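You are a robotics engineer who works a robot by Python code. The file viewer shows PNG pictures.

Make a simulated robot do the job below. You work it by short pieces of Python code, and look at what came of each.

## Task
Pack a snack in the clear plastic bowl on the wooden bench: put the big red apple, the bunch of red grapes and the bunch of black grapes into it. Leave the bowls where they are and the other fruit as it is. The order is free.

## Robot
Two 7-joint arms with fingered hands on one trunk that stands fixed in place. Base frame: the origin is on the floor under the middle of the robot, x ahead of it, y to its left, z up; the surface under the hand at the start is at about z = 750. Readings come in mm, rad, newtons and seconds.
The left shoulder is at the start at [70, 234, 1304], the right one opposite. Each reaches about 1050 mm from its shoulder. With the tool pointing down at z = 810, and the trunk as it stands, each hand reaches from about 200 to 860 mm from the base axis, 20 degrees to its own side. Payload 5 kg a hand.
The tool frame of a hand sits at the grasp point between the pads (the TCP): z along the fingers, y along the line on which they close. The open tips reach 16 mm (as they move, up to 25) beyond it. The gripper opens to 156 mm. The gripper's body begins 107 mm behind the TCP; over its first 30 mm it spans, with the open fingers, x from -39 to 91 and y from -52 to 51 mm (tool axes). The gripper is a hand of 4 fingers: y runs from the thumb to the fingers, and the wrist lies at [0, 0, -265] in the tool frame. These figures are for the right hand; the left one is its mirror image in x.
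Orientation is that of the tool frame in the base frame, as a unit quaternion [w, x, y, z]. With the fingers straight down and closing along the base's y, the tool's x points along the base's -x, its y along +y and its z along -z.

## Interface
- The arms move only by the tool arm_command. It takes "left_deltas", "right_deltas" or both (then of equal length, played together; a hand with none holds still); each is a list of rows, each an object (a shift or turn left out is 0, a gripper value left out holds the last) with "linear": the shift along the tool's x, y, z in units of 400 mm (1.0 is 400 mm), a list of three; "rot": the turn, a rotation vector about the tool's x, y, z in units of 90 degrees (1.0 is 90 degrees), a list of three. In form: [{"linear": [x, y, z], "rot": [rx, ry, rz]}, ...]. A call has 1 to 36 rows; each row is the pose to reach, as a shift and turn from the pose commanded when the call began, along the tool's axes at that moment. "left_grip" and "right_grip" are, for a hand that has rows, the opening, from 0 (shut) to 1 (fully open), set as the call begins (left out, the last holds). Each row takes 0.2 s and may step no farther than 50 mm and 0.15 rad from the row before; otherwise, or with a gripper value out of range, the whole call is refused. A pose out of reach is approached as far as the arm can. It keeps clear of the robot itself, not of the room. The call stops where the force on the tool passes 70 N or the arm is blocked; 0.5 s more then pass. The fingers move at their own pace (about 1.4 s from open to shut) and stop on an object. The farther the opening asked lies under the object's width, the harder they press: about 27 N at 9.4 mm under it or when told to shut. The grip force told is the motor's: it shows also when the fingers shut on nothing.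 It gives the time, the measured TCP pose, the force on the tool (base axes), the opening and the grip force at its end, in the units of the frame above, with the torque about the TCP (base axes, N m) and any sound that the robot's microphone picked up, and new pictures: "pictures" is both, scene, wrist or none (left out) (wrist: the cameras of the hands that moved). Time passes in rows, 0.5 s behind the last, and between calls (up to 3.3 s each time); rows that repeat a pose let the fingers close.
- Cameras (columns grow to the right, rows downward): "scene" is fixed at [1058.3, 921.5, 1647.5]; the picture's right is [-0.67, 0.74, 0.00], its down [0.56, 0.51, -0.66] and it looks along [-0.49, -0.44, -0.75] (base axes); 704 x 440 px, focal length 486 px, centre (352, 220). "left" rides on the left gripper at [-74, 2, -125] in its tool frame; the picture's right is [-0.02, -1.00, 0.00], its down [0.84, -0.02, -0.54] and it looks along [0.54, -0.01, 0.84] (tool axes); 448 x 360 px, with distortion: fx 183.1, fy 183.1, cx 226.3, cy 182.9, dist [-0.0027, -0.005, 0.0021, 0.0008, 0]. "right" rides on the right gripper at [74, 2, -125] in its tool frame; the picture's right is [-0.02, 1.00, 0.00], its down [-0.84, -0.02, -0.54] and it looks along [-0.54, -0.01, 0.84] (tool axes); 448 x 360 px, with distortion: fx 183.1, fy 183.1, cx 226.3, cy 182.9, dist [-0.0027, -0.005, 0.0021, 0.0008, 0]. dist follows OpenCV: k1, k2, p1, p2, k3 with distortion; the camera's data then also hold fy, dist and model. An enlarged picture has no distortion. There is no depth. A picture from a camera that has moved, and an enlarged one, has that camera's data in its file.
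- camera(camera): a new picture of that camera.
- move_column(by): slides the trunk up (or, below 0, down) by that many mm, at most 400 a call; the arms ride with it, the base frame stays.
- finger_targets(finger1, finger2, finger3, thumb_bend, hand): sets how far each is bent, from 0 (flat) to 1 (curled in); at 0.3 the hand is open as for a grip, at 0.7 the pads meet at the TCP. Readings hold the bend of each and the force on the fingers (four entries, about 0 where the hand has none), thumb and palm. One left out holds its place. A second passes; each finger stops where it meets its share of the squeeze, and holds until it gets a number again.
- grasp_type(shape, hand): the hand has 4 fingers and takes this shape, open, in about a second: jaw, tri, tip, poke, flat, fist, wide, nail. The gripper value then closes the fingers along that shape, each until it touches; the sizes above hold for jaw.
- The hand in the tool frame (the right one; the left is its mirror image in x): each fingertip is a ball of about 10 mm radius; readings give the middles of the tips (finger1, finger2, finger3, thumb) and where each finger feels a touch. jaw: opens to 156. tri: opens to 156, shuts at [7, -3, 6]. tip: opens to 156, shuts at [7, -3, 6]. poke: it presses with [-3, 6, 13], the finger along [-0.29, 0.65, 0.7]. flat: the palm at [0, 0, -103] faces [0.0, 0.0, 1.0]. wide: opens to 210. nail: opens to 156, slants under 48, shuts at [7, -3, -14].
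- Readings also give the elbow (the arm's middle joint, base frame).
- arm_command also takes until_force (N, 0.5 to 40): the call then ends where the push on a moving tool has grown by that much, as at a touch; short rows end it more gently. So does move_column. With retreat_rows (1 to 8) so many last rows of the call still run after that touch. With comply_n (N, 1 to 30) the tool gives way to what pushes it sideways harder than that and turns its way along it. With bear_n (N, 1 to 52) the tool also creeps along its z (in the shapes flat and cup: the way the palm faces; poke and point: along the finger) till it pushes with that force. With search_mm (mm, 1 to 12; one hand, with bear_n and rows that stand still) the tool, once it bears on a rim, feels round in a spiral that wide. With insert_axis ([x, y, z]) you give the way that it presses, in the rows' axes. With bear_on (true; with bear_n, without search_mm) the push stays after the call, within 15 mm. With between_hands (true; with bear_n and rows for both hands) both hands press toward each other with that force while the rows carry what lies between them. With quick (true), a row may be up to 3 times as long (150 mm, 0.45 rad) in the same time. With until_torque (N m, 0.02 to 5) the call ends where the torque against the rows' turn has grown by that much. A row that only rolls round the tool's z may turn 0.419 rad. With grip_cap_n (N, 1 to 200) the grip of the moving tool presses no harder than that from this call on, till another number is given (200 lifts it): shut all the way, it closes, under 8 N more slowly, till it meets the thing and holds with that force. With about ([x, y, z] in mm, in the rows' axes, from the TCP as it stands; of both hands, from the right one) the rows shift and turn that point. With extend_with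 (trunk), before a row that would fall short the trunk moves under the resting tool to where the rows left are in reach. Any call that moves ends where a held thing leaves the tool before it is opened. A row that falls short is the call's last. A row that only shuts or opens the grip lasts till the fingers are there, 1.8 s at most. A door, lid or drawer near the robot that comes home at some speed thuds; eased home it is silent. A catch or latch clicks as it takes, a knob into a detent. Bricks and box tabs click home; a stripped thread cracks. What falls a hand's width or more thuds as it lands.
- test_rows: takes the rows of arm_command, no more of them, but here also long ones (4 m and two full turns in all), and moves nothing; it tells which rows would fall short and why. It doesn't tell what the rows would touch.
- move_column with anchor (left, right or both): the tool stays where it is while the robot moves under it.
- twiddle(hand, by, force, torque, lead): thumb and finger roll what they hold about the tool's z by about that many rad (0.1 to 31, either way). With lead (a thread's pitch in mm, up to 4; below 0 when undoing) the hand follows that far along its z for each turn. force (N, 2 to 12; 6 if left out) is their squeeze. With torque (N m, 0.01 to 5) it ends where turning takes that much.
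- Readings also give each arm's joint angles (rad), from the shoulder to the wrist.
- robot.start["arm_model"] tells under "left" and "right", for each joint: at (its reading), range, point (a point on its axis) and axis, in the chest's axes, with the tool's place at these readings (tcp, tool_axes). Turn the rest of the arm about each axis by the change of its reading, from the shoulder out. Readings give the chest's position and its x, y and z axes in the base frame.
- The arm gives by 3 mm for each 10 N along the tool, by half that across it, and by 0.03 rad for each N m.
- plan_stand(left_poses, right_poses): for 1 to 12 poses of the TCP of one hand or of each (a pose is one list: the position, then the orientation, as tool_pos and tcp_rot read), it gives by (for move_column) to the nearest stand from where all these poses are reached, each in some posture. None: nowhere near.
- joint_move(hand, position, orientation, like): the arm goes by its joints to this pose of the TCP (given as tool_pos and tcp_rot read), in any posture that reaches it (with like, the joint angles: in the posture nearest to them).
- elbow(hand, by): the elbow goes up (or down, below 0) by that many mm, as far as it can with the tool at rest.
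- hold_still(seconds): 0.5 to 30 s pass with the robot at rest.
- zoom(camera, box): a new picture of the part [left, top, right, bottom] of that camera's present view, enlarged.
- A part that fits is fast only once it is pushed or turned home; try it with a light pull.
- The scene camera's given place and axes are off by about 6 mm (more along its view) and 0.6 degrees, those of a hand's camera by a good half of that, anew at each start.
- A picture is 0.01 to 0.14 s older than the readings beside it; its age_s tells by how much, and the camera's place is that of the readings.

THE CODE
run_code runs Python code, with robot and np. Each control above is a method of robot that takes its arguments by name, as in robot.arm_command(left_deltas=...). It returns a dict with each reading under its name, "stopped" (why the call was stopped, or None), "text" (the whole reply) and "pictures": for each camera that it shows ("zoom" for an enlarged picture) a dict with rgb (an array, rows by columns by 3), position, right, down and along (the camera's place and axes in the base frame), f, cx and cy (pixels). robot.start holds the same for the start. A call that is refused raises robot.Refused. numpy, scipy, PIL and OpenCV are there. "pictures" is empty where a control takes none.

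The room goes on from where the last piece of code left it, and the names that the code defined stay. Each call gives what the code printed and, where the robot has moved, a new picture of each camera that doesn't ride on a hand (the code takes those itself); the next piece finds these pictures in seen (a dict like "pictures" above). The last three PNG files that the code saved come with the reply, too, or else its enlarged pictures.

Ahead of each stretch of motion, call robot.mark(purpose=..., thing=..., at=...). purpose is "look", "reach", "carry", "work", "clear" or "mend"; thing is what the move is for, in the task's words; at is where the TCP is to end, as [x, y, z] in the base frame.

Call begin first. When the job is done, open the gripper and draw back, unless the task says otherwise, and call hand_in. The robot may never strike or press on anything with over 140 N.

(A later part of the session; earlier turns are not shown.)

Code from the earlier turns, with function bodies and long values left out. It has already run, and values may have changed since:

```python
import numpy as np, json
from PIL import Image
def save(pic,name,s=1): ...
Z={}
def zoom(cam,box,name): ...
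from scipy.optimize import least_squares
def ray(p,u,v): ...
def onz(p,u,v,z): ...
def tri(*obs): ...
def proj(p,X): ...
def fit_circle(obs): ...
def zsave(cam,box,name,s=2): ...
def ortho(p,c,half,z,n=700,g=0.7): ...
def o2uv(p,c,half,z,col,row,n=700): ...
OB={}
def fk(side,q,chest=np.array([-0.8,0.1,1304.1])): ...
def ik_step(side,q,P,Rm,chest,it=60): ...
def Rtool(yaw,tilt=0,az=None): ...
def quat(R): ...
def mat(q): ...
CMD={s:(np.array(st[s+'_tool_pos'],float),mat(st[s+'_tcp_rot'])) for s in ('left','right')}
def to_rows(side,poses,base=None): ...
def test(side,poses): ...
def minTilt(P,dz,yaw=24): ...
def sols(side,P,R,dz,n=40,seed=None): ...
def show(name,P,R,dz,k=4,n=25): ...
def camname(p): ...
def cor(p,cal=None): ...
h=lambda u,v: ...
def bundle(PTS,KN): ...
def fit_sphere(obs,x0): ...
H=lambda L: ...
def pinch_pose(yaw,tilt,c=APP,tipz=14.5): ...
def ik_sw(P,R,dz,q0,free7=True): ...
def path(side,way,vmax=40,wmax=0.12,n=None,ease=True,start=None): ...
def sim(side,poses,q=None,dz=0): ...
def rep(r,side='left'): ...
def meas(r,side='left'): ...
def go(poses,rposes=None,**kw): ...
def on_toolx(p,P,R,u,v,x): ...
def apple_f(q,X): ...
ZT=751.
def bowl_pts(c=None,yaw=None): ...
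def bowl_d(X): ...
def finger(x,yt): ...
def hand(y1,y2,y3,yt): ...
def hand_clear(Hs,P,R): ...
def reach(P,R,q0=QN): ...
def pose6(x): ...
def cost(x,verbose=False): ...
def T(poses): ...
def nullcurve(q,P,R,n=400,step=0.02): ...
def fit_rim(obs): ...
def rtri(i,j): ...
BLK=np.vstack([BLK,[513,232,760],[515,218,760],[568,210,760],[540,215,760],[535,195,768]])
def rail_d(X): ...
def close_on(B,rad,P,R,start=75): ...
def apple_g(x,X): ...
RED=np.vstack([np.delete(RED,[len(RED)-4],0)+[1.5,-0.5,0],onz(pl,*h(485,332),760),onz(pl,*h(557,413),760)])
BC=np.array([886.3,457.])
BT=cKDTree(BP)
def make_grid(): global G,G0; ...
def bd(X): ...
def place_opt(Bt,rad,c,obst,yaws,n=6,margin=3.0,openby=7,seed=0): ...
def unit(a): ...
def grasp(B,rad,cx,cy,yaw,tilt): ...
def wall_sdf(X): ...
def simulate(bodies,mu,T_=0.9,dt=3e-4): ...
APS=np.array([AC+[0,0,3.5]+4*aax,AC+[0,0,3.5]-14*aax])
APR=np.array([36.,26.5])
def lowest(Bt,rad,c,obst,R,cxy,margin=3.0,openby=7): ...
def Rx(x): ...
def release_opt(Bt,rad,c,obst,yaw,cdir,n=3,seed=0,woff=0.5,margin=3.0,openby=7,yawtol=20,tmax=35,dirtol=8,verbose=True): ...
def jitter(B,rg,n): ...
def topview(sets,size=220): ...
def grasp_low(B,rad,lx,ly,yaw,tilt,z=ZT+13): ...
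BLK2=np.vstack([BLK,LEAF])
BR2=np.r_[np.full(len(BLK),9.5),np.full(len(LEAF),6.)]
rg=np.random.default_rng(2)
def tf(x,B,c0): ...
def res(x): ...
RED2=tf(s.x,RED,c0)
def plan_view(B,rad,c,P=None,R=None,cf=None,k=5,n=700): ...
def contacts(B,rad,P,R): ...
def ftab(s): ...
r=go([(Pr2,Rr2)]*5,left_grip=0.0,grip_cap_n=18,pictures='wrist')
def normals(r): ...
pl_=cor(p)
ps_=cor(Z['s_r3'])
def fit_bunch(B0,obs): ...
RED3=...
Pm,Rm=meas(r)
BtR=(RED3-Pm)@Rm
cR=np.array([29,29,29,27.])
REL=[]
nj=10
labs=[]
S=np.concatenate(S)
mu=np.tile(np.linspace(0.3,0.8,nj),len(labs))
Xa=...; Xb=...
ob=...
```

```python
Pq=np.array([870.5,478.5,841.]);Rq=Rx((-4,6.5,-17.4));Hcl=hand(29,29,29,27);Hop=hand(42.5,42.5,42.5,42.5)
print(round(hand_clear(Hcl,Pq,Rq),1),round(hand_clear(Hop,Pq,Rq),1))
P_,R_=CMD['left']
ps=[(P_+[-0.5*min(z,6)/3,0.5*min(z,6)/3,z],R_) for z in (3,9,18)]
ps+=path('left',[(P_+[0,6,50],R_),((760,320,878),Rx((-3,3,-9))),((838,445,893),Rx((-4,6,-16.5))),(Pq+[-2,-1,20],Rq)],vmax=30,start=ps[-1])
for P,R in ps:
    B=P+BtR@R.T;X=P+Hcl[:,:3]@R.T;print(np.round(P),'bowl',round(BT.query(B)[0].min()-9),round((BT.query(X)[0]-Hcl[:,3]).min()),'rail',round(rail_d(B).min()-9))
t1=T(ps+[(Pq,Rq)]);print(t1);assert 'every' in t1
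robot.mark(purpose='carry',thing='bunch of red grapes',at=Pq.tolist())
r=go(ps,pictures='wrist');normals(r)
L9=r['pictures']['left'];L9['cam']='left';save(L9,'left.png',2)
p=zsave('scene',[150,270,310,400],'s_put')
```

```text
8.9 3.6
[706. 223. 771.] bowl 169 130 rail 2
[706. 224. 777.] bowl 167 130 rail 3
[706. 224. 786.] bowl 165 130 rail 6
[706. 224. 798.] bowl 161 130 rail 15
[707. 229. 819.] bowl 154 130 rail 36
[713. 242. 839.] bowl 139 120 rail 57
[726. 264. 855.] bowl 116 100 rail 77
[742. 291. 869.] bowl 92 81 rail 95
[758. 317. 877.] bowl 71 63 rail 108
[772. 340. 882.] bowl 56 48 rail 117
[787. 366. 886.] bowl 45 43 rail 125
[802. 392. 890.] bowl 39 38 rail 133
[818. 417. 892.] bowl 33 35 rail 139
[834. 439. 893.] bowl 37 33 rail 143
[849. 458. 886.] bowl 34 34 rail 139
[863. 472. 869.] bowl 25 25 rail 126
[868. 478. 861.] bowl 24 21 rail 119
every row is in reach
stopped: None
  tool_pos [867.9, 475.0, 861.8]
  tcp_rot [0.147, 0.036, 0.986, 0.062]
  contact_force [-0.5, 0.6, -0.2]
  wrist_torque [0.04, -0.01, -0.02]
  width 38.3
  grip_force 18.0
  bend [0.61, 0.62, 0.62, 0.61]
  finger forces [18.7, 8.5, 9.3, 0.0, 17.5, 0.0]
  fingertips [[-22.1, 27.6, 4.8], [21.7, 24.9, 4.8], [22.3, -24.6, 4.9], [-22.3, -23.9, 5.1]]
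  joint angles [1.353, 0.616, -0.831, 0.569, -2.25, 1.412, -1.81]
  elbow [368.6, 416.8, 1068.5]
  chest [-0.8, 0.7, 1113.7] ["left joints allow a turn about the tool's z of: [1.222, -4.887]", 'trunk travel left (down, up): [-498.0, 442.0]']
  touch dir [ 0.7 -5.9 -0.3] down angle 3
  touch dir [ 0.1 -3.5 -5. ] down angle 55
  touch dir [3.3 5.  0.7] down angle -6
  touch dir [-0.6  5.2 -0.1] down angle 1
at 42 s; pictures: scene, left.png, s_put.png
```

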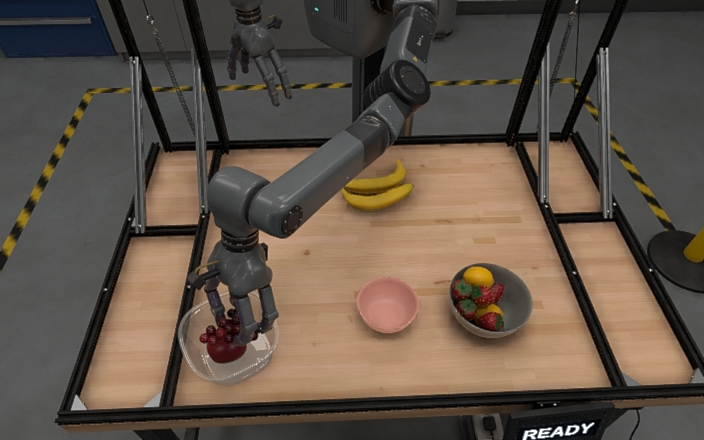

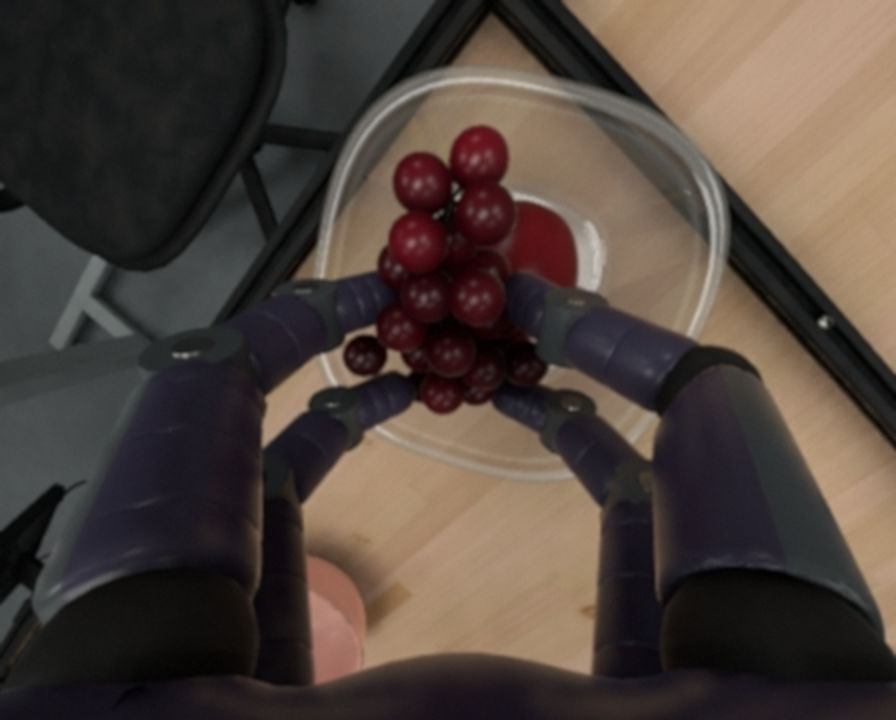

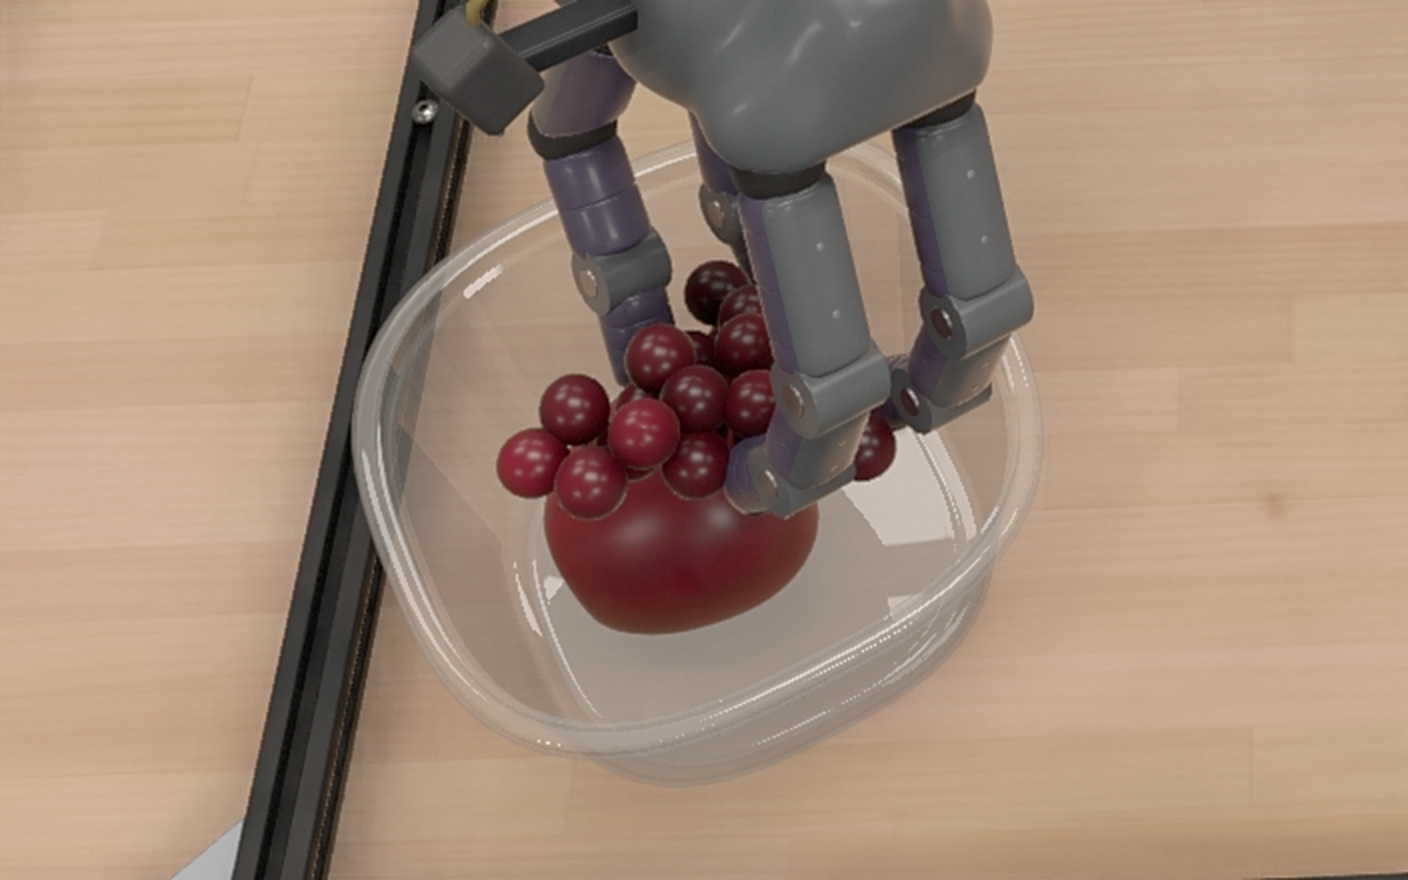

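```python
Pq=np.array([871.,479.,837.]);print(round(hand_clear(Hcl,Pq,Rq),1),round(hand_clear(Hop,Pq,Rq),1))
ps=path('left',[(Pq,Rq)],vmax=5,ease=False)
robot.mark(purpose='carry',thing='bunch of red grapes',at=Pq.tolist())
r=go(ps,until_force=1.5,pictures='wrist');normals(r)
L9=r['pictures']['left'];L9['cam']='left';save(L9,'left.png',2)
p=zsave('scene',[150,270,310,400],'s_put')
```

```text
5.2 1.3
stopped: stopped in row 5 (left hand): the force on the tool changed by as much as was asked; the commanded pose now lies on the row's line, as far along as the tool got
  tool_pos [869.2, 476.4, 840.9]
  tcp_rot [0.148, 0.036, 0.986, 0.063]
  contact_force [-1.5, -0.3, -0.5]
  wrist_torque [0.0, -0.02, -0.01]
  width 38.3
  grip_force 17.9
  bend [0.61, 0.63, 0.62, 0.61]
  finger forces [19.5, 8.2, 9.0, 0.0, 18.7, 0.1]
  fingertips [[-22.1, 27.6, 4.8], [21.7, 24.9, 4.8], [22.3, -24.6, 4.9], [-22.3, -23.9, 5.1]]
  joint angles [1.33, 0.613, -0.836, 0.557, -2.244, 1.379, -1.812]
  elbow [367.1, 415.1, 1063.5]
  chest [-0.6, 0.7, 1113.7] ["left joints allow a turn about the tool's z of: [1.222, -4.887]", 'trunk travel left (down, up): [-500.0, 440.0]', "stopped in row 5 (left hand): the force on the tool changed by as much as was asked; the commanded pose now lies on the row's line, as far along as the tool got"]
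  touch dir [ 0.9 -3.7 -1. ] down angle 15
  touch dir [-0.5 -3.8 -4.8] down angle 52
  touch dir [ 2.8  4.8 -0.7] down angle 7
  touch dir [-0.   5.3  0.4] down angle -4
at 44 s; pictures: scene, left.png, s_put.png
```

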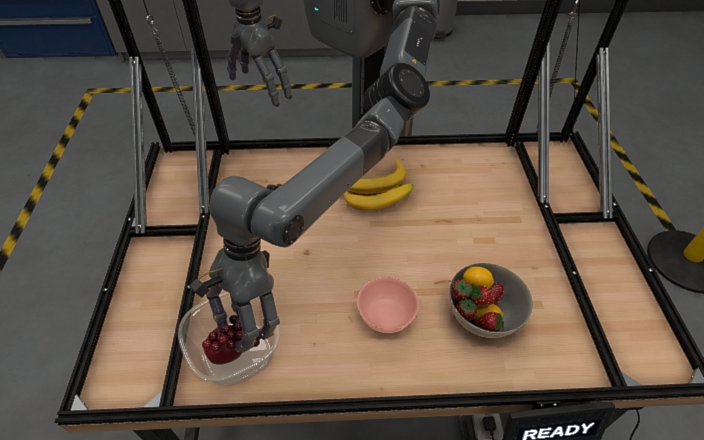

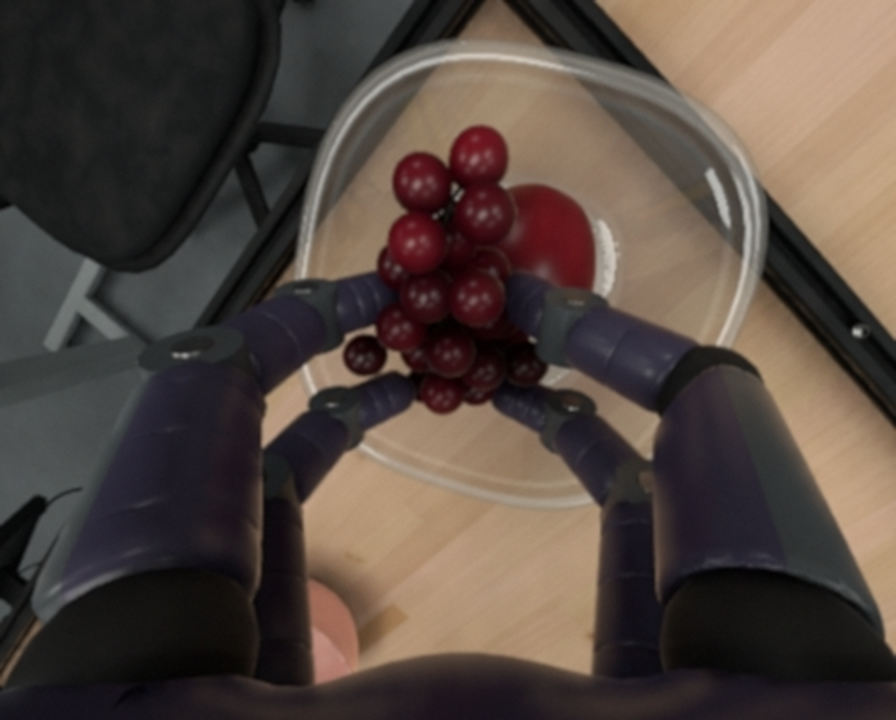

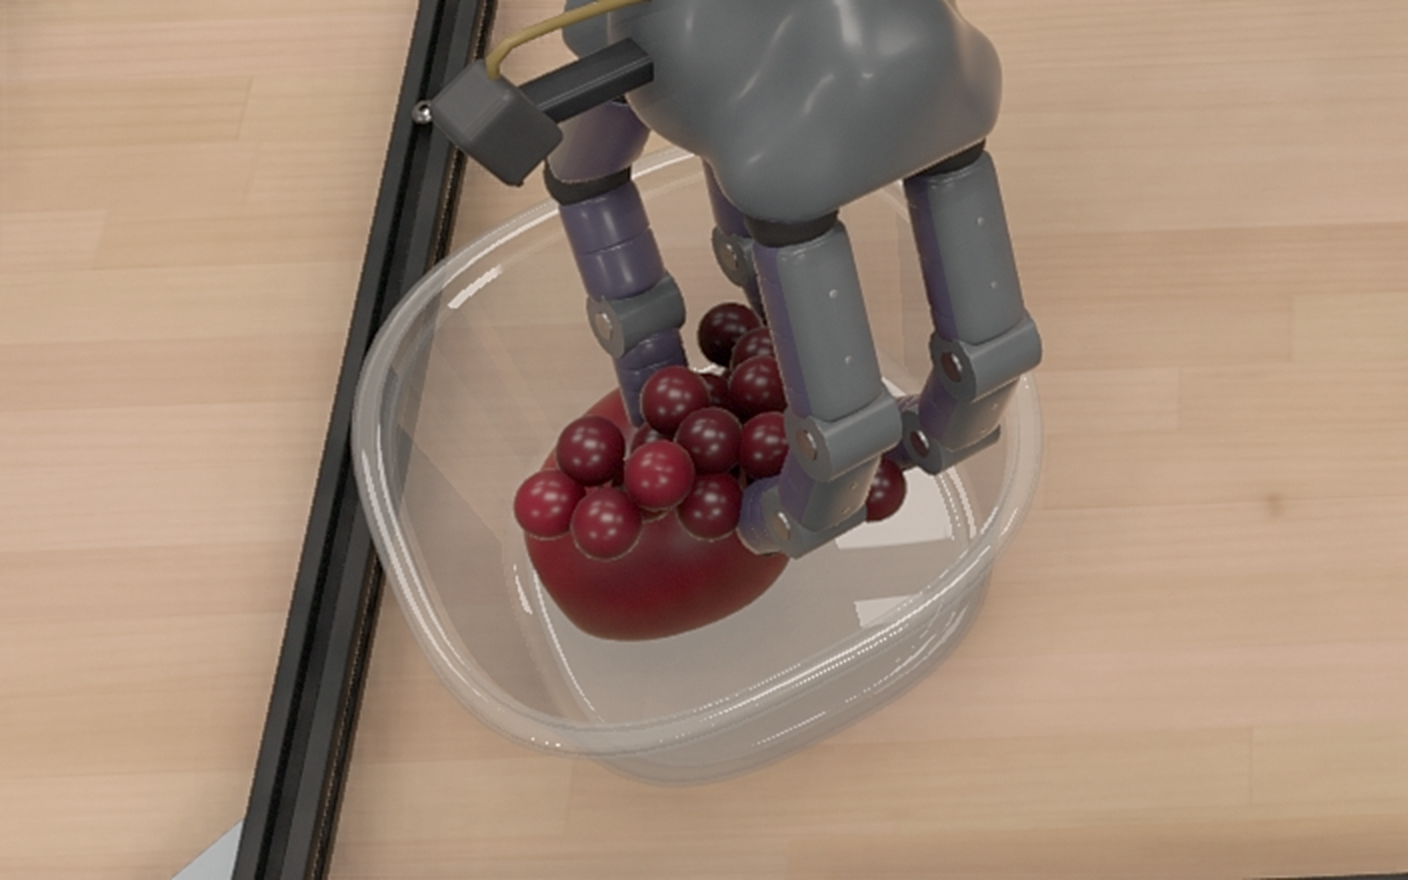

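```python
robot.mark(purpose='clear',thing='bunch of red grapes',at=CMD['left'][0].tolist())
r=go([CMD['left']]*2,left_grip=66/156,pictures='wrist');print(r.get('left_touch'))
L9=r['pictures']['left'];L9['cam']='left';save(L9,'left.png',2)
p=zsave('scene',[150,270,310,400],'s_put')
```

```text
stopped: None
  tool_pos [869.2, 476.4, 841.2]
  tcp_rot [0.148, 0.036, 0.986, 0.063]
  contact_force [0.0, -0.9, -1.2]
  wrist_torque [0.03, -0.03, -0.03]
  width 65.1
  grip_force 0.1
  bend [0.53, 0.54, 0.53, 0.53]
  finger forces [0.0, 0.0, 0.0, 0.1, 0.1, 0.0]
  fingertips [[-22.2, 43.7, 6.7], [22.3, 41.7, 5.9], [22.1, -42.5, 5.5], [-22.4, -42.3, 6.3]]
  joint angles [1.33, 0.613, -0.836, 0.559, -2.244, 1.379, -1.812]
  elbow [367.1, 415.1, 1063.5]
  chest [-0.7, 0.7, 1113.7] ["left joints allow a turn about the tool's z of: [1.222, -4.887]", 'trunk travel left (down, up): [-500.0, 440.0]']
None
at 45 s; pictures: scene, left.png, s_put.png
```

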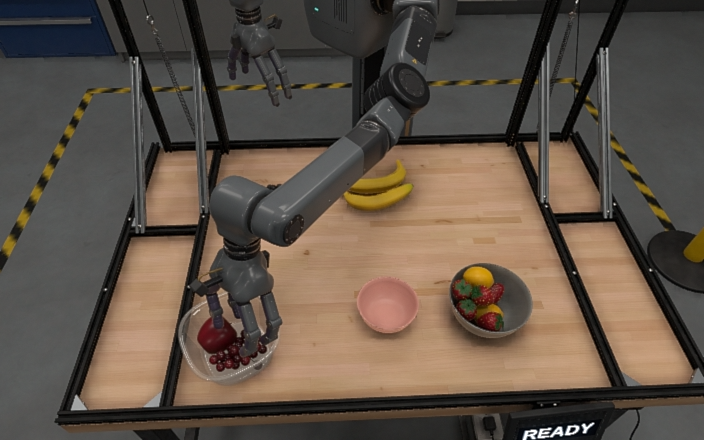

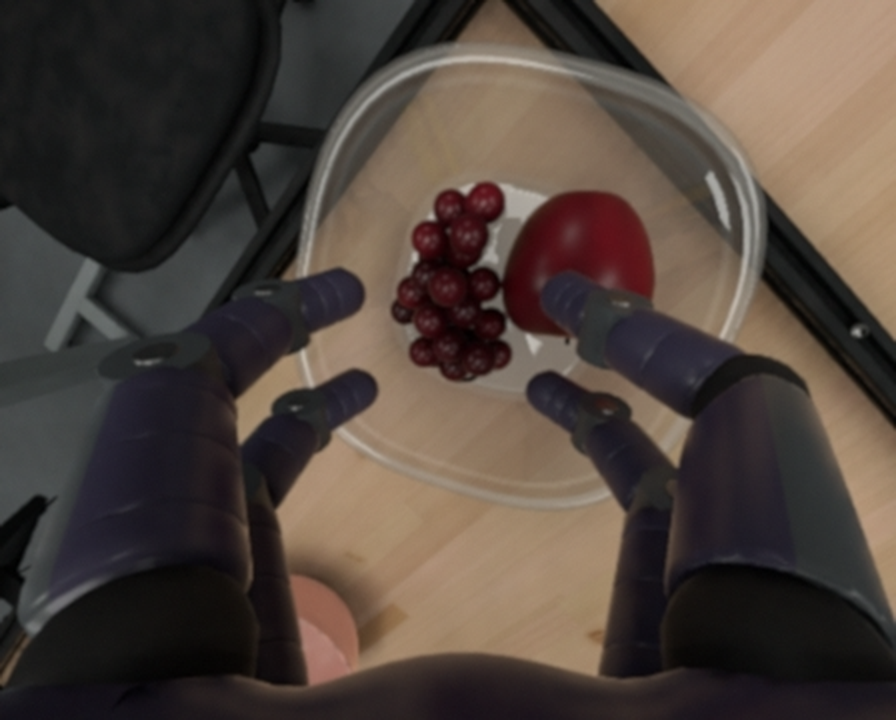

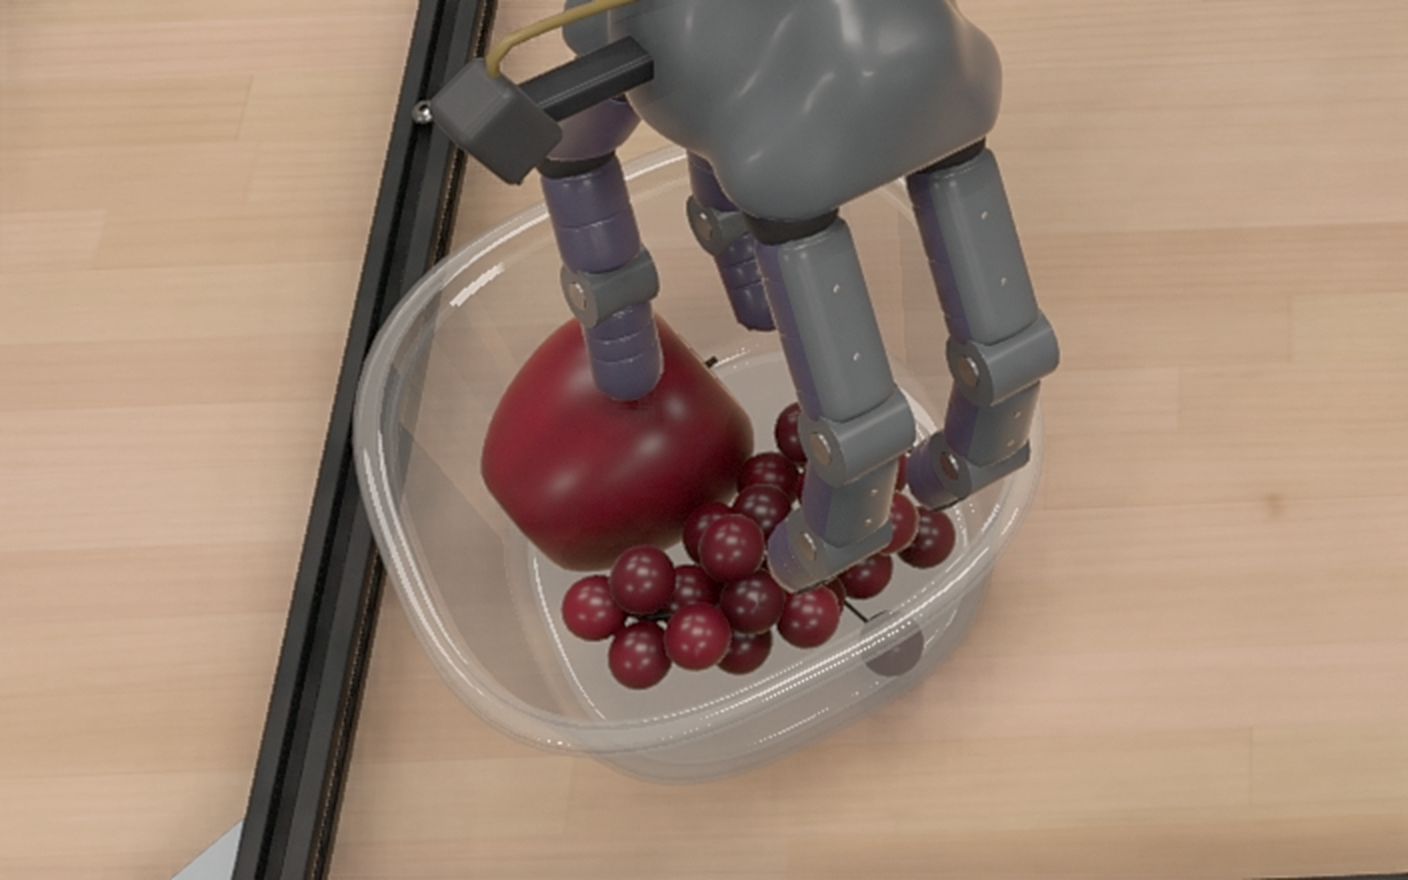

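```python
p=zsave('left',[185,80,340,205],'l_in');p['cam']='left';pl_=cor(p);ps_=cor(Z['s_put'])
k2=lambda u,v:tuple(proj(pl_,onz(cor(L9),*h(u,v),770))*2+0.5)
RED4=fit_bunch(RED3+np.r_[BC,0]+[-10,30,0]-np.r_[RED3.mean(0)[:2],2],[(ps_,{0:(892,645),1:(927,537),6:(808,617),7:(751,602),8:(731,545),9:(698,635),10:(642,579),11:(593,607),12:(640,657),16:(743,645),14:(762,512),22:(768,478)}),
  (pl_,{11:k2(484,200),12:k2(450,205),10:k2(468,234),9:k2(429,239),8:k2(447,286),21:k2(485,284),0:k2(402,311),6:k2(410,292)})])
print(np.round(RED4.mean(0)-np.r_[BC,ZT]),RED4[:,2].max()+9-ZT)
a_s=H([(482,465),(495,410),(530,360),(575,320),(690,338),(735,390),(753,440),(740,490),(620,560),(570,568),(520,530)])
a_l=H([(504,285),(515,245),(540,208),(580,190),(620,197),(645,228),(654,265),(650,295),(540,333),(512,320)])
print(fit_sphere([(ps_,a_s),(cor(L9),a_l)],[900,425,790,37]))
print(np.round(BLK).astype(int).tolist())
Image.fromarray(plan_view(BLK2,9.5,BLK.mean(0))).save('pv.png')
rows=[]
for yaw in range(-40,60,5):
    R=Rtool(yaw)
    for cx in range(534,562,3):
        P=np.array([cx,208,768.5]);c=contacts(BLK2,BR2,P,R);P=P+R[:,1]*(c[:2,0].max()-c[2:,0].max())/2
        cc=[contacts(BLK2,BR2,P+R[:,0]*d,R) for d in (-2,0,2)];w=max(c_[:,0].max() for c_ in cc)+5
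        sc=np.mean([np.abs(c_[:,1]).mean()+abs(c_[:,1].sum())/4+np.maximum(c_[:,2],-20).mean()+0.3*c_[:,0].max() for c_ in cc])
        rows.append((sc,yaw,P,cc[1],w,(BLK.mean(0)-P)@R))
for sc,yaw,P,c,w,cx in sorted(rows,key=lambda a:a[0])[:12]: print(round(sc),yaw,np.round(P,1),'y',c[:,0],'ax',np.round(c[:,1]),'el',np.round(c[:,2]),c[:,3].astype(int),'open',w,'com',np.round(cx))
```

```text
[10.84 -2.58 20.95] [-28.24  -9.04 -13.95] 1.6833959994288226
[ 1. 27. 39.] 64.61997965653529
(array([896.88, 420.81, 787.08,  35.76]), array([ 0.2, -1.5, -2.1,  1.1,  0. ,  0.8,  3.4,  2.8, -3.2, -0.1, -2. , -1.3, -2.4,  1.3,  3.5,  3.5,  0.4, -0.9, -0.6, -3.9,  0.9]))
[[592, 209, 759], [583, 231, 760], [561, 236, 760], [583, 215, 771], [573, 213, 783], [562, 201, 780], [566, 187, 776], [548, 191, 780], [548, 176, 772], [543, 214, 780], [535, 201, 771], [523, 183, 760], [523, 216, 773], [504, 213, 772], [509, 200, 761], [553, 222, 761], [513, 232, 760], [515, 218, 760], [568, 210, 760], [540, 215, 760], [535, 195, 768]]
20 -35 [544.9 215.  768.5] y [53.  24.5 51.5 45.5] ax [0. 3. 2. 9.] el [  7. -41.   4. -33.] [ 1 24 14  8] open 58.0 com [-5. -4.  1.]
20 -30 [546.9 214.7 768.5] y [50.  25.5 50.  48. ] ax [  4.   0. -12.  -6.] el [  7. -42.   4. -33.] [ 1 24 14  8] open 55.5 com [-3. -6.  1.]
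21 -35 [547.3 214.1 768.5] y [52.  23.5 52.  46. ] ax [-7. -7. -5.  1.] el [  7. -42.   5. -33.] [ 1 24 14  8] open 57.5 com [-3. -5.  1.]
21 -20 [536.2 214.1 768.5] y [47. 36. 41. 47.] ax [-18.  -0.   2.   6.] el [  6. -42.   4. -33.] [ 2 23 14  8] open 52.5 com [-12.  -2.   1.]
22 -30 [544.5 215.8 768.5] y [50.  25.5 50.  48. ] ax [12. 10. -4.  3.] el [  7. -41.   4. -33.] [ 1 24 14  8] open 55.0 com [-5. -5.  1.]
24 5 [539.4 214.7 768.5] y [38.  48.5 48.5 44.5] ax [ 6. -9. 10.  5.] el [  6. -36.   5. -19.] [ 2 22 11  6] open 54.0 com [-7. -7.  1.]
24 -15 [535.3 212.8 768.5] y [47.5 39.  38.  47.5] ax [-9. 11. -2. -1.] el [  6. -42.   4. -33.] [ 2 23 14  8] open 53.0 com [-12.  -1.   1.]
24 5 [542.4 214.5 768.5] y [38.5 48.  48.5 44. ] ax [ -4. -21.   1.  -4.] el [  6. -36.   5. -19.] [ 2 22 11  6] open 53.5 com [-4. -6.  1.]
26 -10 [551.8 206.8 768.5] y [46.5 39.  47.  29. ] ax [ 14.   0.  -5. -15.] el [  7. -42.   5. -48.] [ 1 24 11  6] open 52.0 com [5. 1. 1.]
28 10 [541.4 217.1 768.5] y [33.5 48.5 49.  48. ] ax [  3.  -5.  -5. -10.] el [  6. -37.   5. -19.] [ 2 22 11  6] open 55.5 com [-4. -9.  1.]
29 -25 [540.4 215.3 768.5] y [47.5 30.  45.5 47.5] ax [ 32. -21.  -1.   4.] el [  7. -41.   5. -33.] [ 1 23 14  8] open 53.5 com [-8. -4.  1.]
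29 -30 [549.  213.2 768.5] y [50.  25.5 50.  47.5] ax [ -5. -10.  54. -14.] el [  7. -41.   5. -33.] [ 1 24 11  8] open 57.0 com [-0. -5.  1.]
at 45 s; pictures: l_in.png, pv.png
```

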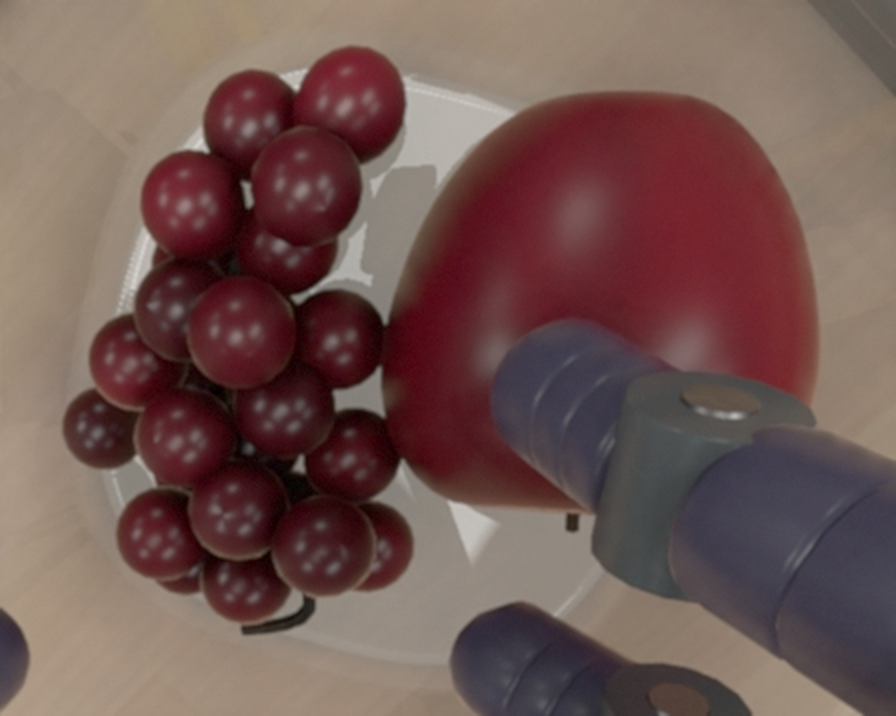

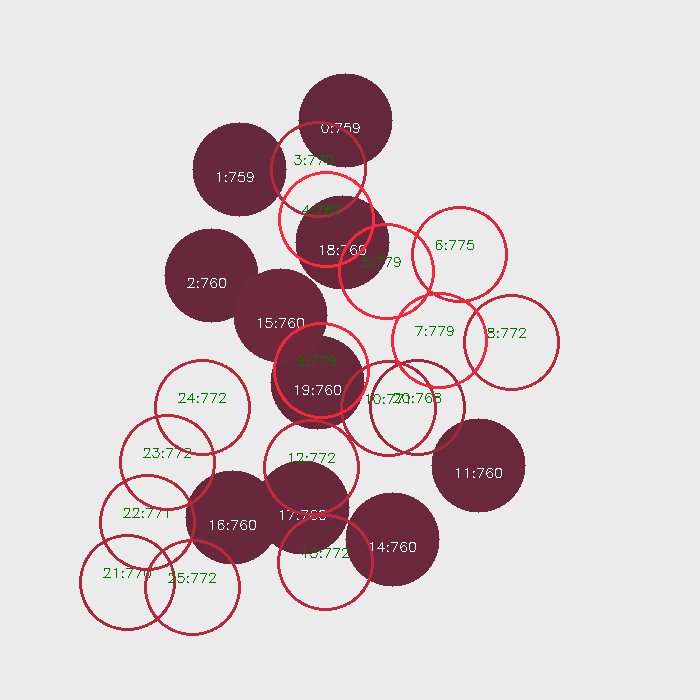

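```python
P_,R_=CMD['left']
Pk=np.array([540,212,845.]);Rk=Rtool(0,8)
ps=path('left',[(P_+[-6,-5,35],R_),((820,430,893),Rx((-3,5,-16))),((640,275,880),Rtool(-1,11)),(Pk,Rk)],vmax=38)
for P,R in ps:
    X=P+Hop[:,:3]@R.T;print(np.round(P),round((BT.query(X)[0]-Hop[:,3]).min()),end='; ')
t1=T(ps+[(np.array([541,213,768.5]),Rtool(0))]);print(t1);assert 'every' in t1
robot.mark(purpose='reach',thing='bunch of black grapes',at=[541,213,768.5])
r=go(ps,pictures='wrist')
L10=r['pictures']['left'];L10['cam']='left';save(L10,'left.png',2)
p=zsave('left',[175,85,285,195],'l_b2');p['cam']='left'
p=zsave('scene',[170,283,290,393],'s_clear4')
```

```text
[868. 476. 856.] 12; [862. 470. 878.] 30; [839. 448. 890.] 29; [812. 423. 893.] 40; [787. 399. 892.] 46; [761. 376. 891.] 50; [736. 353. 890.] 62; [709. 330. 888.] 85; [683. 308. 885.] 113; [656. 287. 882.] 144; [629. 267. 878.] 174; [601. 249. 870.] 203; [574. 231. 860.] 232; [550. 218. 850.] 257; [540. 212. 845.] 268; every row is in reach
stopped: None
  tool_pos [542.9, 211.7, 845.2]
  tcp_rot [0.074, -0.001, 0.997, -0.003]
  contact_force [0.0, 1.4, -0.1]
  wrist_torque [0.01, -0.02, -0.03]
  width 66.4
  grip_force 0.0
  bend [0.53, 0.53, 0.53, 0.53]
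  finger forces [0.1, 0.0, 0.0, 0.0, 0.0, 0.1]
  fingertips [[-22.2, 43.7, 6.7], [22.3, 41.7, 5.9], [22.1, -42.5, 5.5], [-23.4, -43.0, 5.3]]
  joint angles [0.887, 1.049, -0.796, 1.99, -1.909, 1.728, -0.81]
  elbow [235.4, 526.1, 1005.7]
  chest [-0.8, 0.5, 1115.2] ["left joints allow a turn about the tool's z of: [2.094, -3.84]", 'trunk travel left (down, up): [-500.0, 440.0]']
at 49 s; pictures: scene, left.png, l_b2.png, s_clear4.png
```

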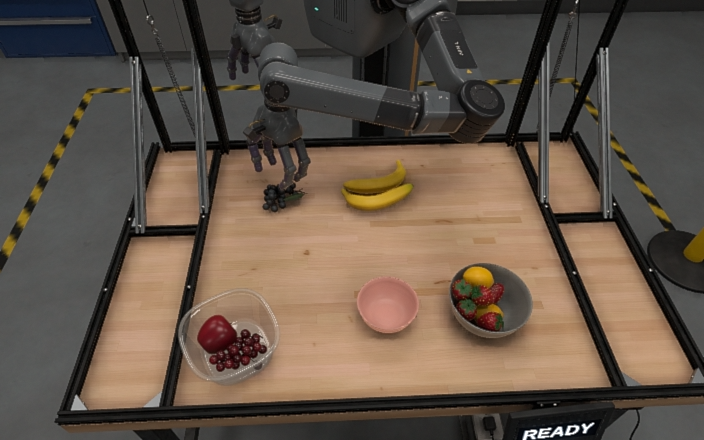

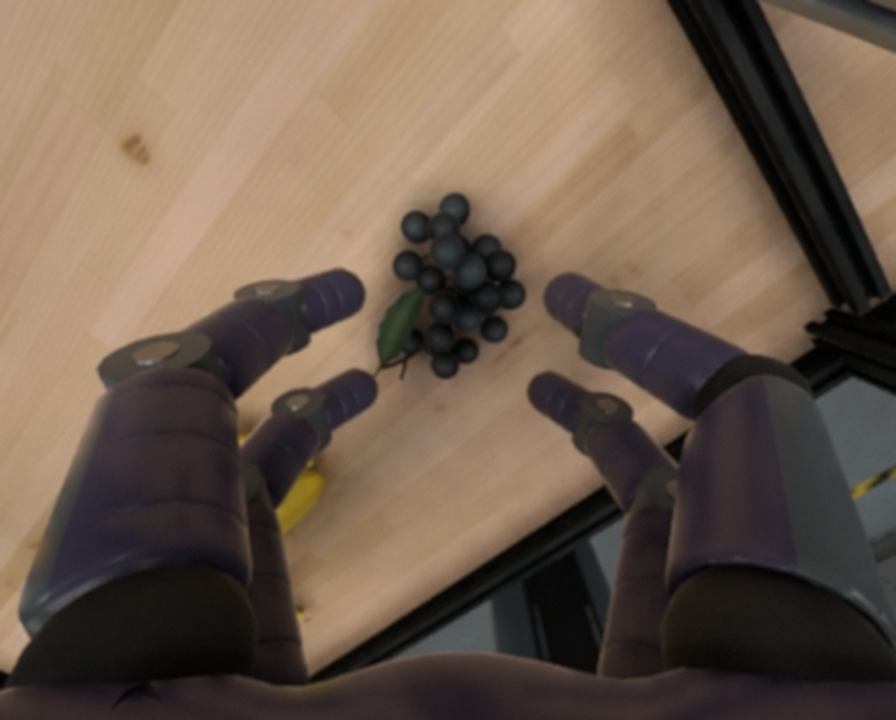

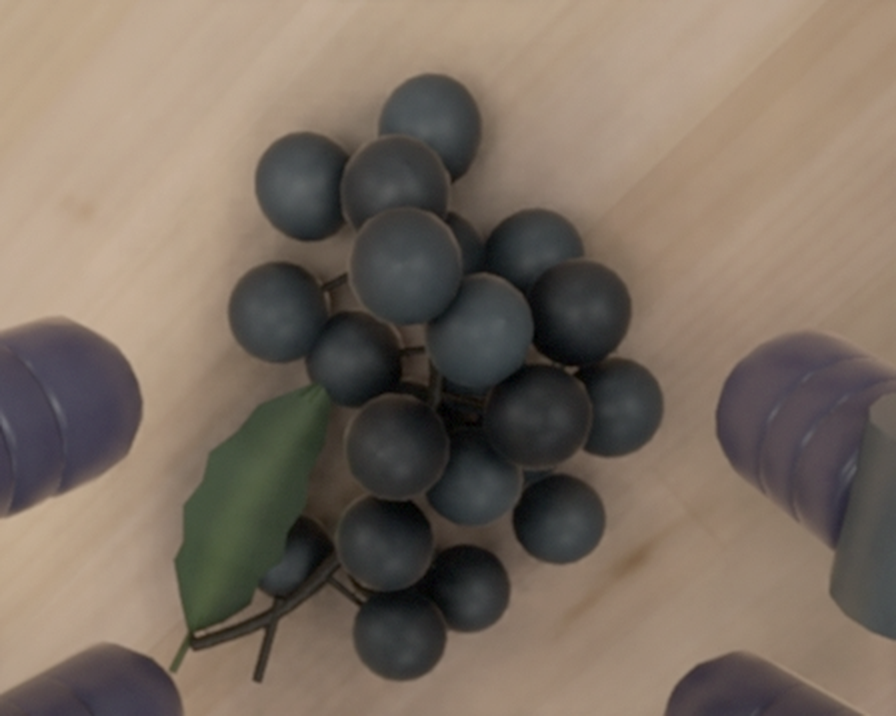

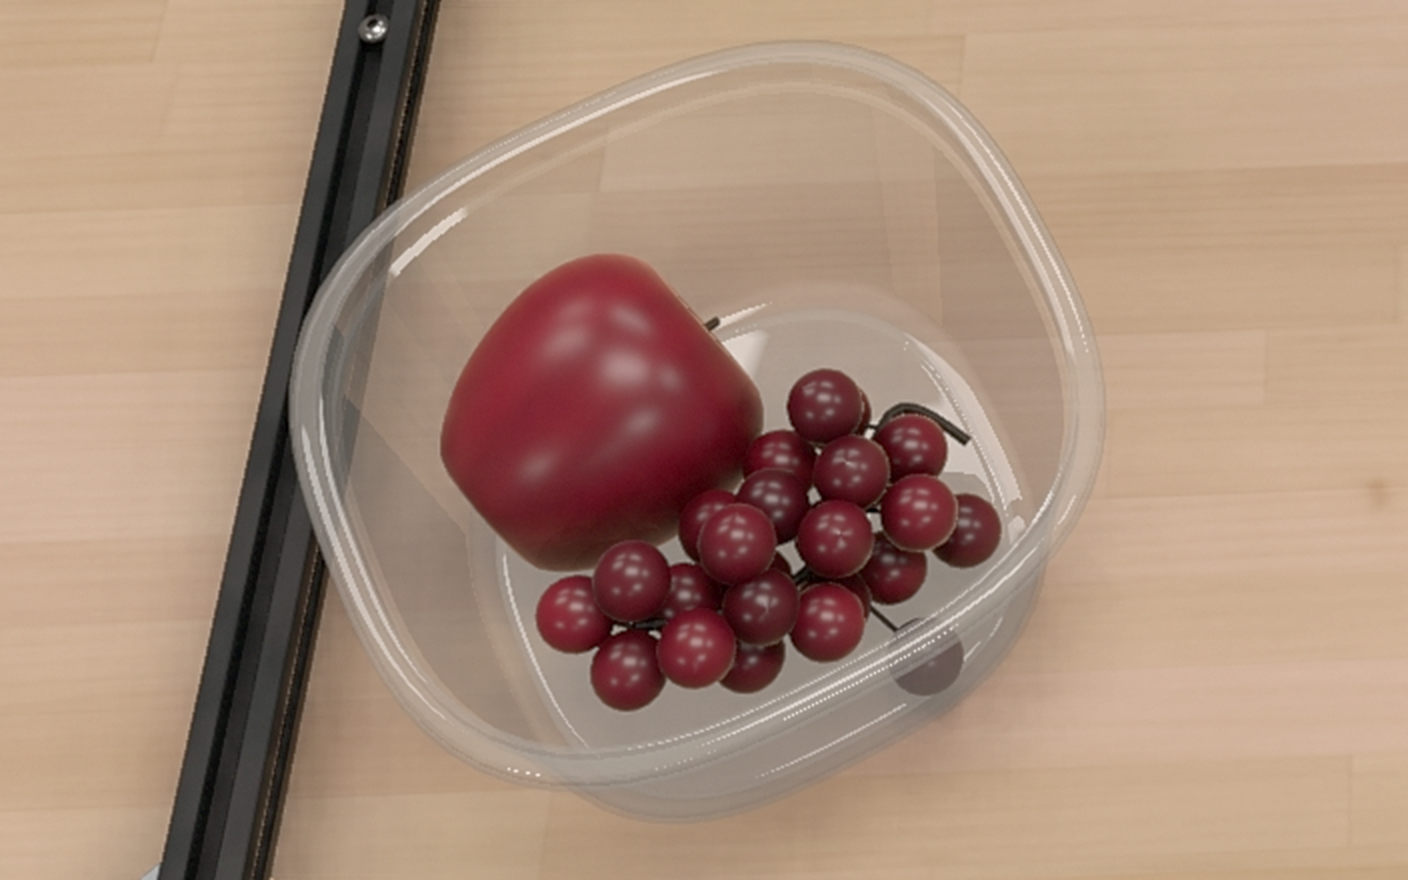

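```python
pb=cor(Z['l_b2']);SB,RB,LB=[cor(Z[n]) for n in ('s_black','r_black','l_black')]
ob3=lambda n,q:(cor(Z[n]),*o2uv(Z[n],(555,235),90,770,*q))
newv={'g1':(430,126),'g2':(304,185),'g3':(278,311),'g4':(396,190),'g5':(406,265),'g6':(479,330),'g7':(578,311),'g8':(538,416),'g9':(612,405),'g10':(396,446),'g11':(474,476),'g12':(559,519),'g13':(385,540),'g14':(400,634),'g15':(466,587),'g16':(354,358)}
L_=[]
for k,uv in newv.items():
    o=[(cor(p),u,v) for p,u,v in OB[k]]
    if k=='g7':o[1]=ob3('r_black',(535,325))
    X,e=tri(*o,(pb,*h(*uv)));L_.append(X);print(k,np.round(X,1),e)
for nm,o in dict(b6=[ob3('s_black',(470,250)),ob3('r_black',(520,311)),(pb,*h(534,258))],b16=[ob3('s_black',(302,468)),ob3('r_black',(350,525)),(pb,*h(293,556))],b18=[ob3('s_black',(398,255)),ob3('l_black',(412,295)),(pb,*h(438,258))],b20=[ob3('r_black',(520,430)),(pb,*h(530,442))]).items():
    X,e=tri(*o);L_.append(X);print(nm,np.round(X,1),e)
BLK=np.vstack([L_,[515,216,760],[540,220,760]])
for nm,o in dict(tip=[ob3('s_black',(338,347)),ob3('r_black',(368,392)),(pb,*h(320,385))],base=[ob3('s_black',(245,532)),ob3('r_black',(272,573)),(pb,*h(193,632))],edge=[ob3('s_black',(248,440)),ob3('r_black',(270,470)),(pb,*h(184,508))],edge2=[ob3('s_black',(340,420)),ob3('r_black',(356,470)),(pb,*h(305,505))]).items(): print(nm,*tri(*o))
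S4=cor(Z['s_clear4'])
RED4=fit_bunch(RED4,[(S4,{0:(925,657),1:(965,529),2:(918,512),3:(824,405),4:(851,469),5:(835,538),6:(827,622),7:(761,606),8:(737,542),9:(696,648),10:(632,581),11:(574,614),12:(628,671),13:(913,448),14:(773,505),22:(779,464),17:(891,568)}),
  (cor(Z['l_in']),{11:(352,103),12:(253,121),10:(307,185),9:(193,205),8:(241,332),21:(337,339),0:(103,428),6:(137,362),7:(183,308),5:(184,437),14:(285,409),22:(352,455),4:(239,510),2:(163,534),3:(323,545),13:(245,578)})])
print(np.round(RED4.mean(0)-np.r_[BC,ZT]),RED4[:,2].max()+9-ZT,RED4[:,2].min()-9-ZT)
```

```text
g1 [593.  209.5 759.3] [0.7, 0.8, 0.6, 1.9]
g2 [583.4 230.8 759.7] [0.4, 1.0, 0.6, 1.9]
g3 [562.1 236.2 759.7] [0.6, 0.7, 0.7, 1.9]
g4 [583.5 215.  770.7] [0.4, 0.4, 1.2, 2.0]
g5 [573.3 213.3 782.8] [0.6, 0.7, 0.7, 1.9]
g6 [562.9 201.2 779.5] [0.7, 0.6, 0.6, 1.9]
g7 [565.2 183.8 772.6] [0.3, 1.2, 0.8, 1.9]
g8 [548.9 190.6 779.5] [1.0, 0.6, 0.4, 1.8]
g9 [548.7 176.5 771.7] [1.1, 0.8, 0.6, 2.3]
g10 [543.2 214.5 779.2] [0.5, 0.6, 1.0, 1.8]
g11 [535.5 200.7 771. ] [0.9, 0.4, 0.7, 1.9]
g12 [524.  182.9 760. ] [0.9, 0.6, 0.5, 1.8]
g13 [523.7 216.3 772.3] [0.6, 0.6, 0.8, 1.8]
g14 [504.5 213.5 771.6] [0.9, 0.3, 0.6, 1.7]
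g15 [509.2 200.3 759.9] [1.0, 0.4, 1.0, 2.1]
g16 [554.  222.5 760.4] [0.7, 0.9, 0.6, 2.0]
b6 [572.4 190.8 759.3] [0.7, 1.4, 1.6]
b16 [515.8 234.7 760.2] [0.8, 1.1, 1.6]
b18 [571.1 207.9 758.8] [0.9, 1.6, 2.4]
b20 [540.2 190.3 759.2] [0.8, 0.8]
tip [549.99 228.74 764.24] [0.8, 1.4, 1.8]
base [502.34 253.52 765.78] [0.7, 0.8, 1.2]
edge [528.06 253.68 767.38] [1.2, 0.5, 1.2]
edge2 [529.96 230.74 766.78] [2.3, 2.0, 0.9]
[ 0.66 -2.15 -3.04] [ 1.2   1.5  -0.47] 3.407155842424139
[ 2. 25. 36.] 61.25222220786168 2.823592677053398
at 49 s; pictures: none, as the robot has not moved
```

```python
BLK=BLK+[1,0,0]
LEAF=np.array([[504,253,766],[512,252,767],[520,251,767],[528,249,767],[536,243,766],[544,235,765],[516,243,766],[527,238,766],[537,233,766],[497,256,768],[497,241,772],[507,240,770]])
BLK2=np.vstack([BLK,LEAF]);BR2=np.r_[np.full(len(BLK),9.5),np.full(len(LEAF),4.)]
Image.fromarray(plan_view(BLK,9.5,BLK.mean(0))).save('pv.png')
rows=[]
for yaw in range(-30,40,5):
    R=Rtool(yaw)
    for cx in range(536,566,3):
        P=np.array([cx,210,768.5]);c=contacts(BLK2,BR2,P,R);P=P+R[:,1]*(c[:2,0].max()-c[2:,0].max())/2
        cc=[contacts(B_,r_,P+R[:,0]*d,R) for d in (-2.5,0,2.5) for B_,r_ in ((BLK2,BR2),(BLK,9.5))];w=max(c_[:,0].max() for c_ in cc)+5
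        sc=np.mean([np.abs(c_[:,1]).mean()+abs(c_[:,1].sum())/4+np.maximum(c_[:,2],-15).mean()+0.3*c_[:,0].max() for c_ in cc])
        rows.append((sc,yaw,P,cc[2],w,(BLK.mean(0)-P)@R,cc[3]))
rows.sort(key=lambda a:a[0])
for sc,yaw,P,c,w,cx,c2 in rows[:10]: print(round(sc),yaw,np.round(P,1),'y',c[:,0],'ax',np.round(c[:,1]),'el',np.round(c[:,2]),c[:,3].astype(int),'noleaf f2',c2[1].round(),'open',w,'com',np.round(cx))
```

```text
25 5 [541.5 216.  768.5] y [36.5 50.  50.  49.5] ax [  4. -19.   8.  -0.] el [  7. -22.   6. -35.] [ 2 23 11  6] noleaf f2 [40. -3.  5. 17.] open 55.5 com [-7. -9.  2.]
28 10 [540.8 216.6 768.5] y [33.5 52.  49.  52. ] ax [10. -1.  2. -8.] el [  7. -22.   6. -34.] [ 2 23 11  6] noleaf f2 [40.  5.  5. 17.] open 58.5 com [ -7. -10.   2.]
28 5 [544.5 215.7 768.5] y [37.  49.5 49.5 48.5] ax [ -5.   3.  -1. -10.] el [  7. -22.   6. -35.] [ 2 24 11  6] noleaf f2 [ 40. -12.   5.  17.] open 55.0 com [-4. -9.  2.]
29 -15 [536.8 212.9 768.5] y [47.5 44.  37.5 47.5] ax [-8. 19. -1. -0.] el [  7. -22.   7. -32.] [ 2 25 14  8] noleaf f2 [34. -9.  6. 17.] open 53.0 com [-14.  -2.   2.]
30 -20 [537.5 214.2 768.5] y [47.  41.5 41.  47. ] ax [-17.   5.   3.   7.] el [  7. -22.   7. -32.] [ 2 25 14  8] noleaf f2 [ 30. -14.   6.  17.] open 52.5 com [-14.  -2.   2.]
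32 -30 [545.5 216.1 768.5] y [50. 31. 50. 48.] ax [13.  1. -2.  4.] el [  7. -18.   6. -31.] [ 1 26 14  8] noleaf f2 [ 16. -40.   5.  17.] open 55.5 com [-8. -5.  2.]
33 -30 [548.  215.2 768.5] y [50.  30.5 50.  48.5] ax [  5. -10. -10.  -4.] el [  7. -18.   7. -32.] [ 1 26 14  8] noleaf f2 [14. 46.  6. 21.] open 55.5 com [-5. -6.  2.]
33 -10 [536.3 211.5 768.5] y [47.5 48.  39.5 48. ] ax [ 0. -4. 59. -8.] el [  7. -23.   6. -31.] [ 2 24 11  8] noleaf f2 [38. -4.  6. 17.] open 53.0 com [-14.  -1.   2.]
34 10 [543.7 217.4 768.5] y [33.5 51.  49.  51.5] ax [  1. -14.  -7. -17.] el [  7. -23.   6.  -8.] [ 2 23 11  6] noleaf f2 [40. -5.  6. 17.] open 57.0 com [ -4. -11.   2.]
35 -15 [553.2 207.1 768.5] y [49. 42. 49. 34.] ax [  6. -18.   3. -11.] el [  7. -18.   6. -35.] [ 1 26 11  6] noleaf f2 [26. 22.  6. 21.] open 54.5 com [ 4. -0.  2.]
at 49 s; pictures: pv.png
```

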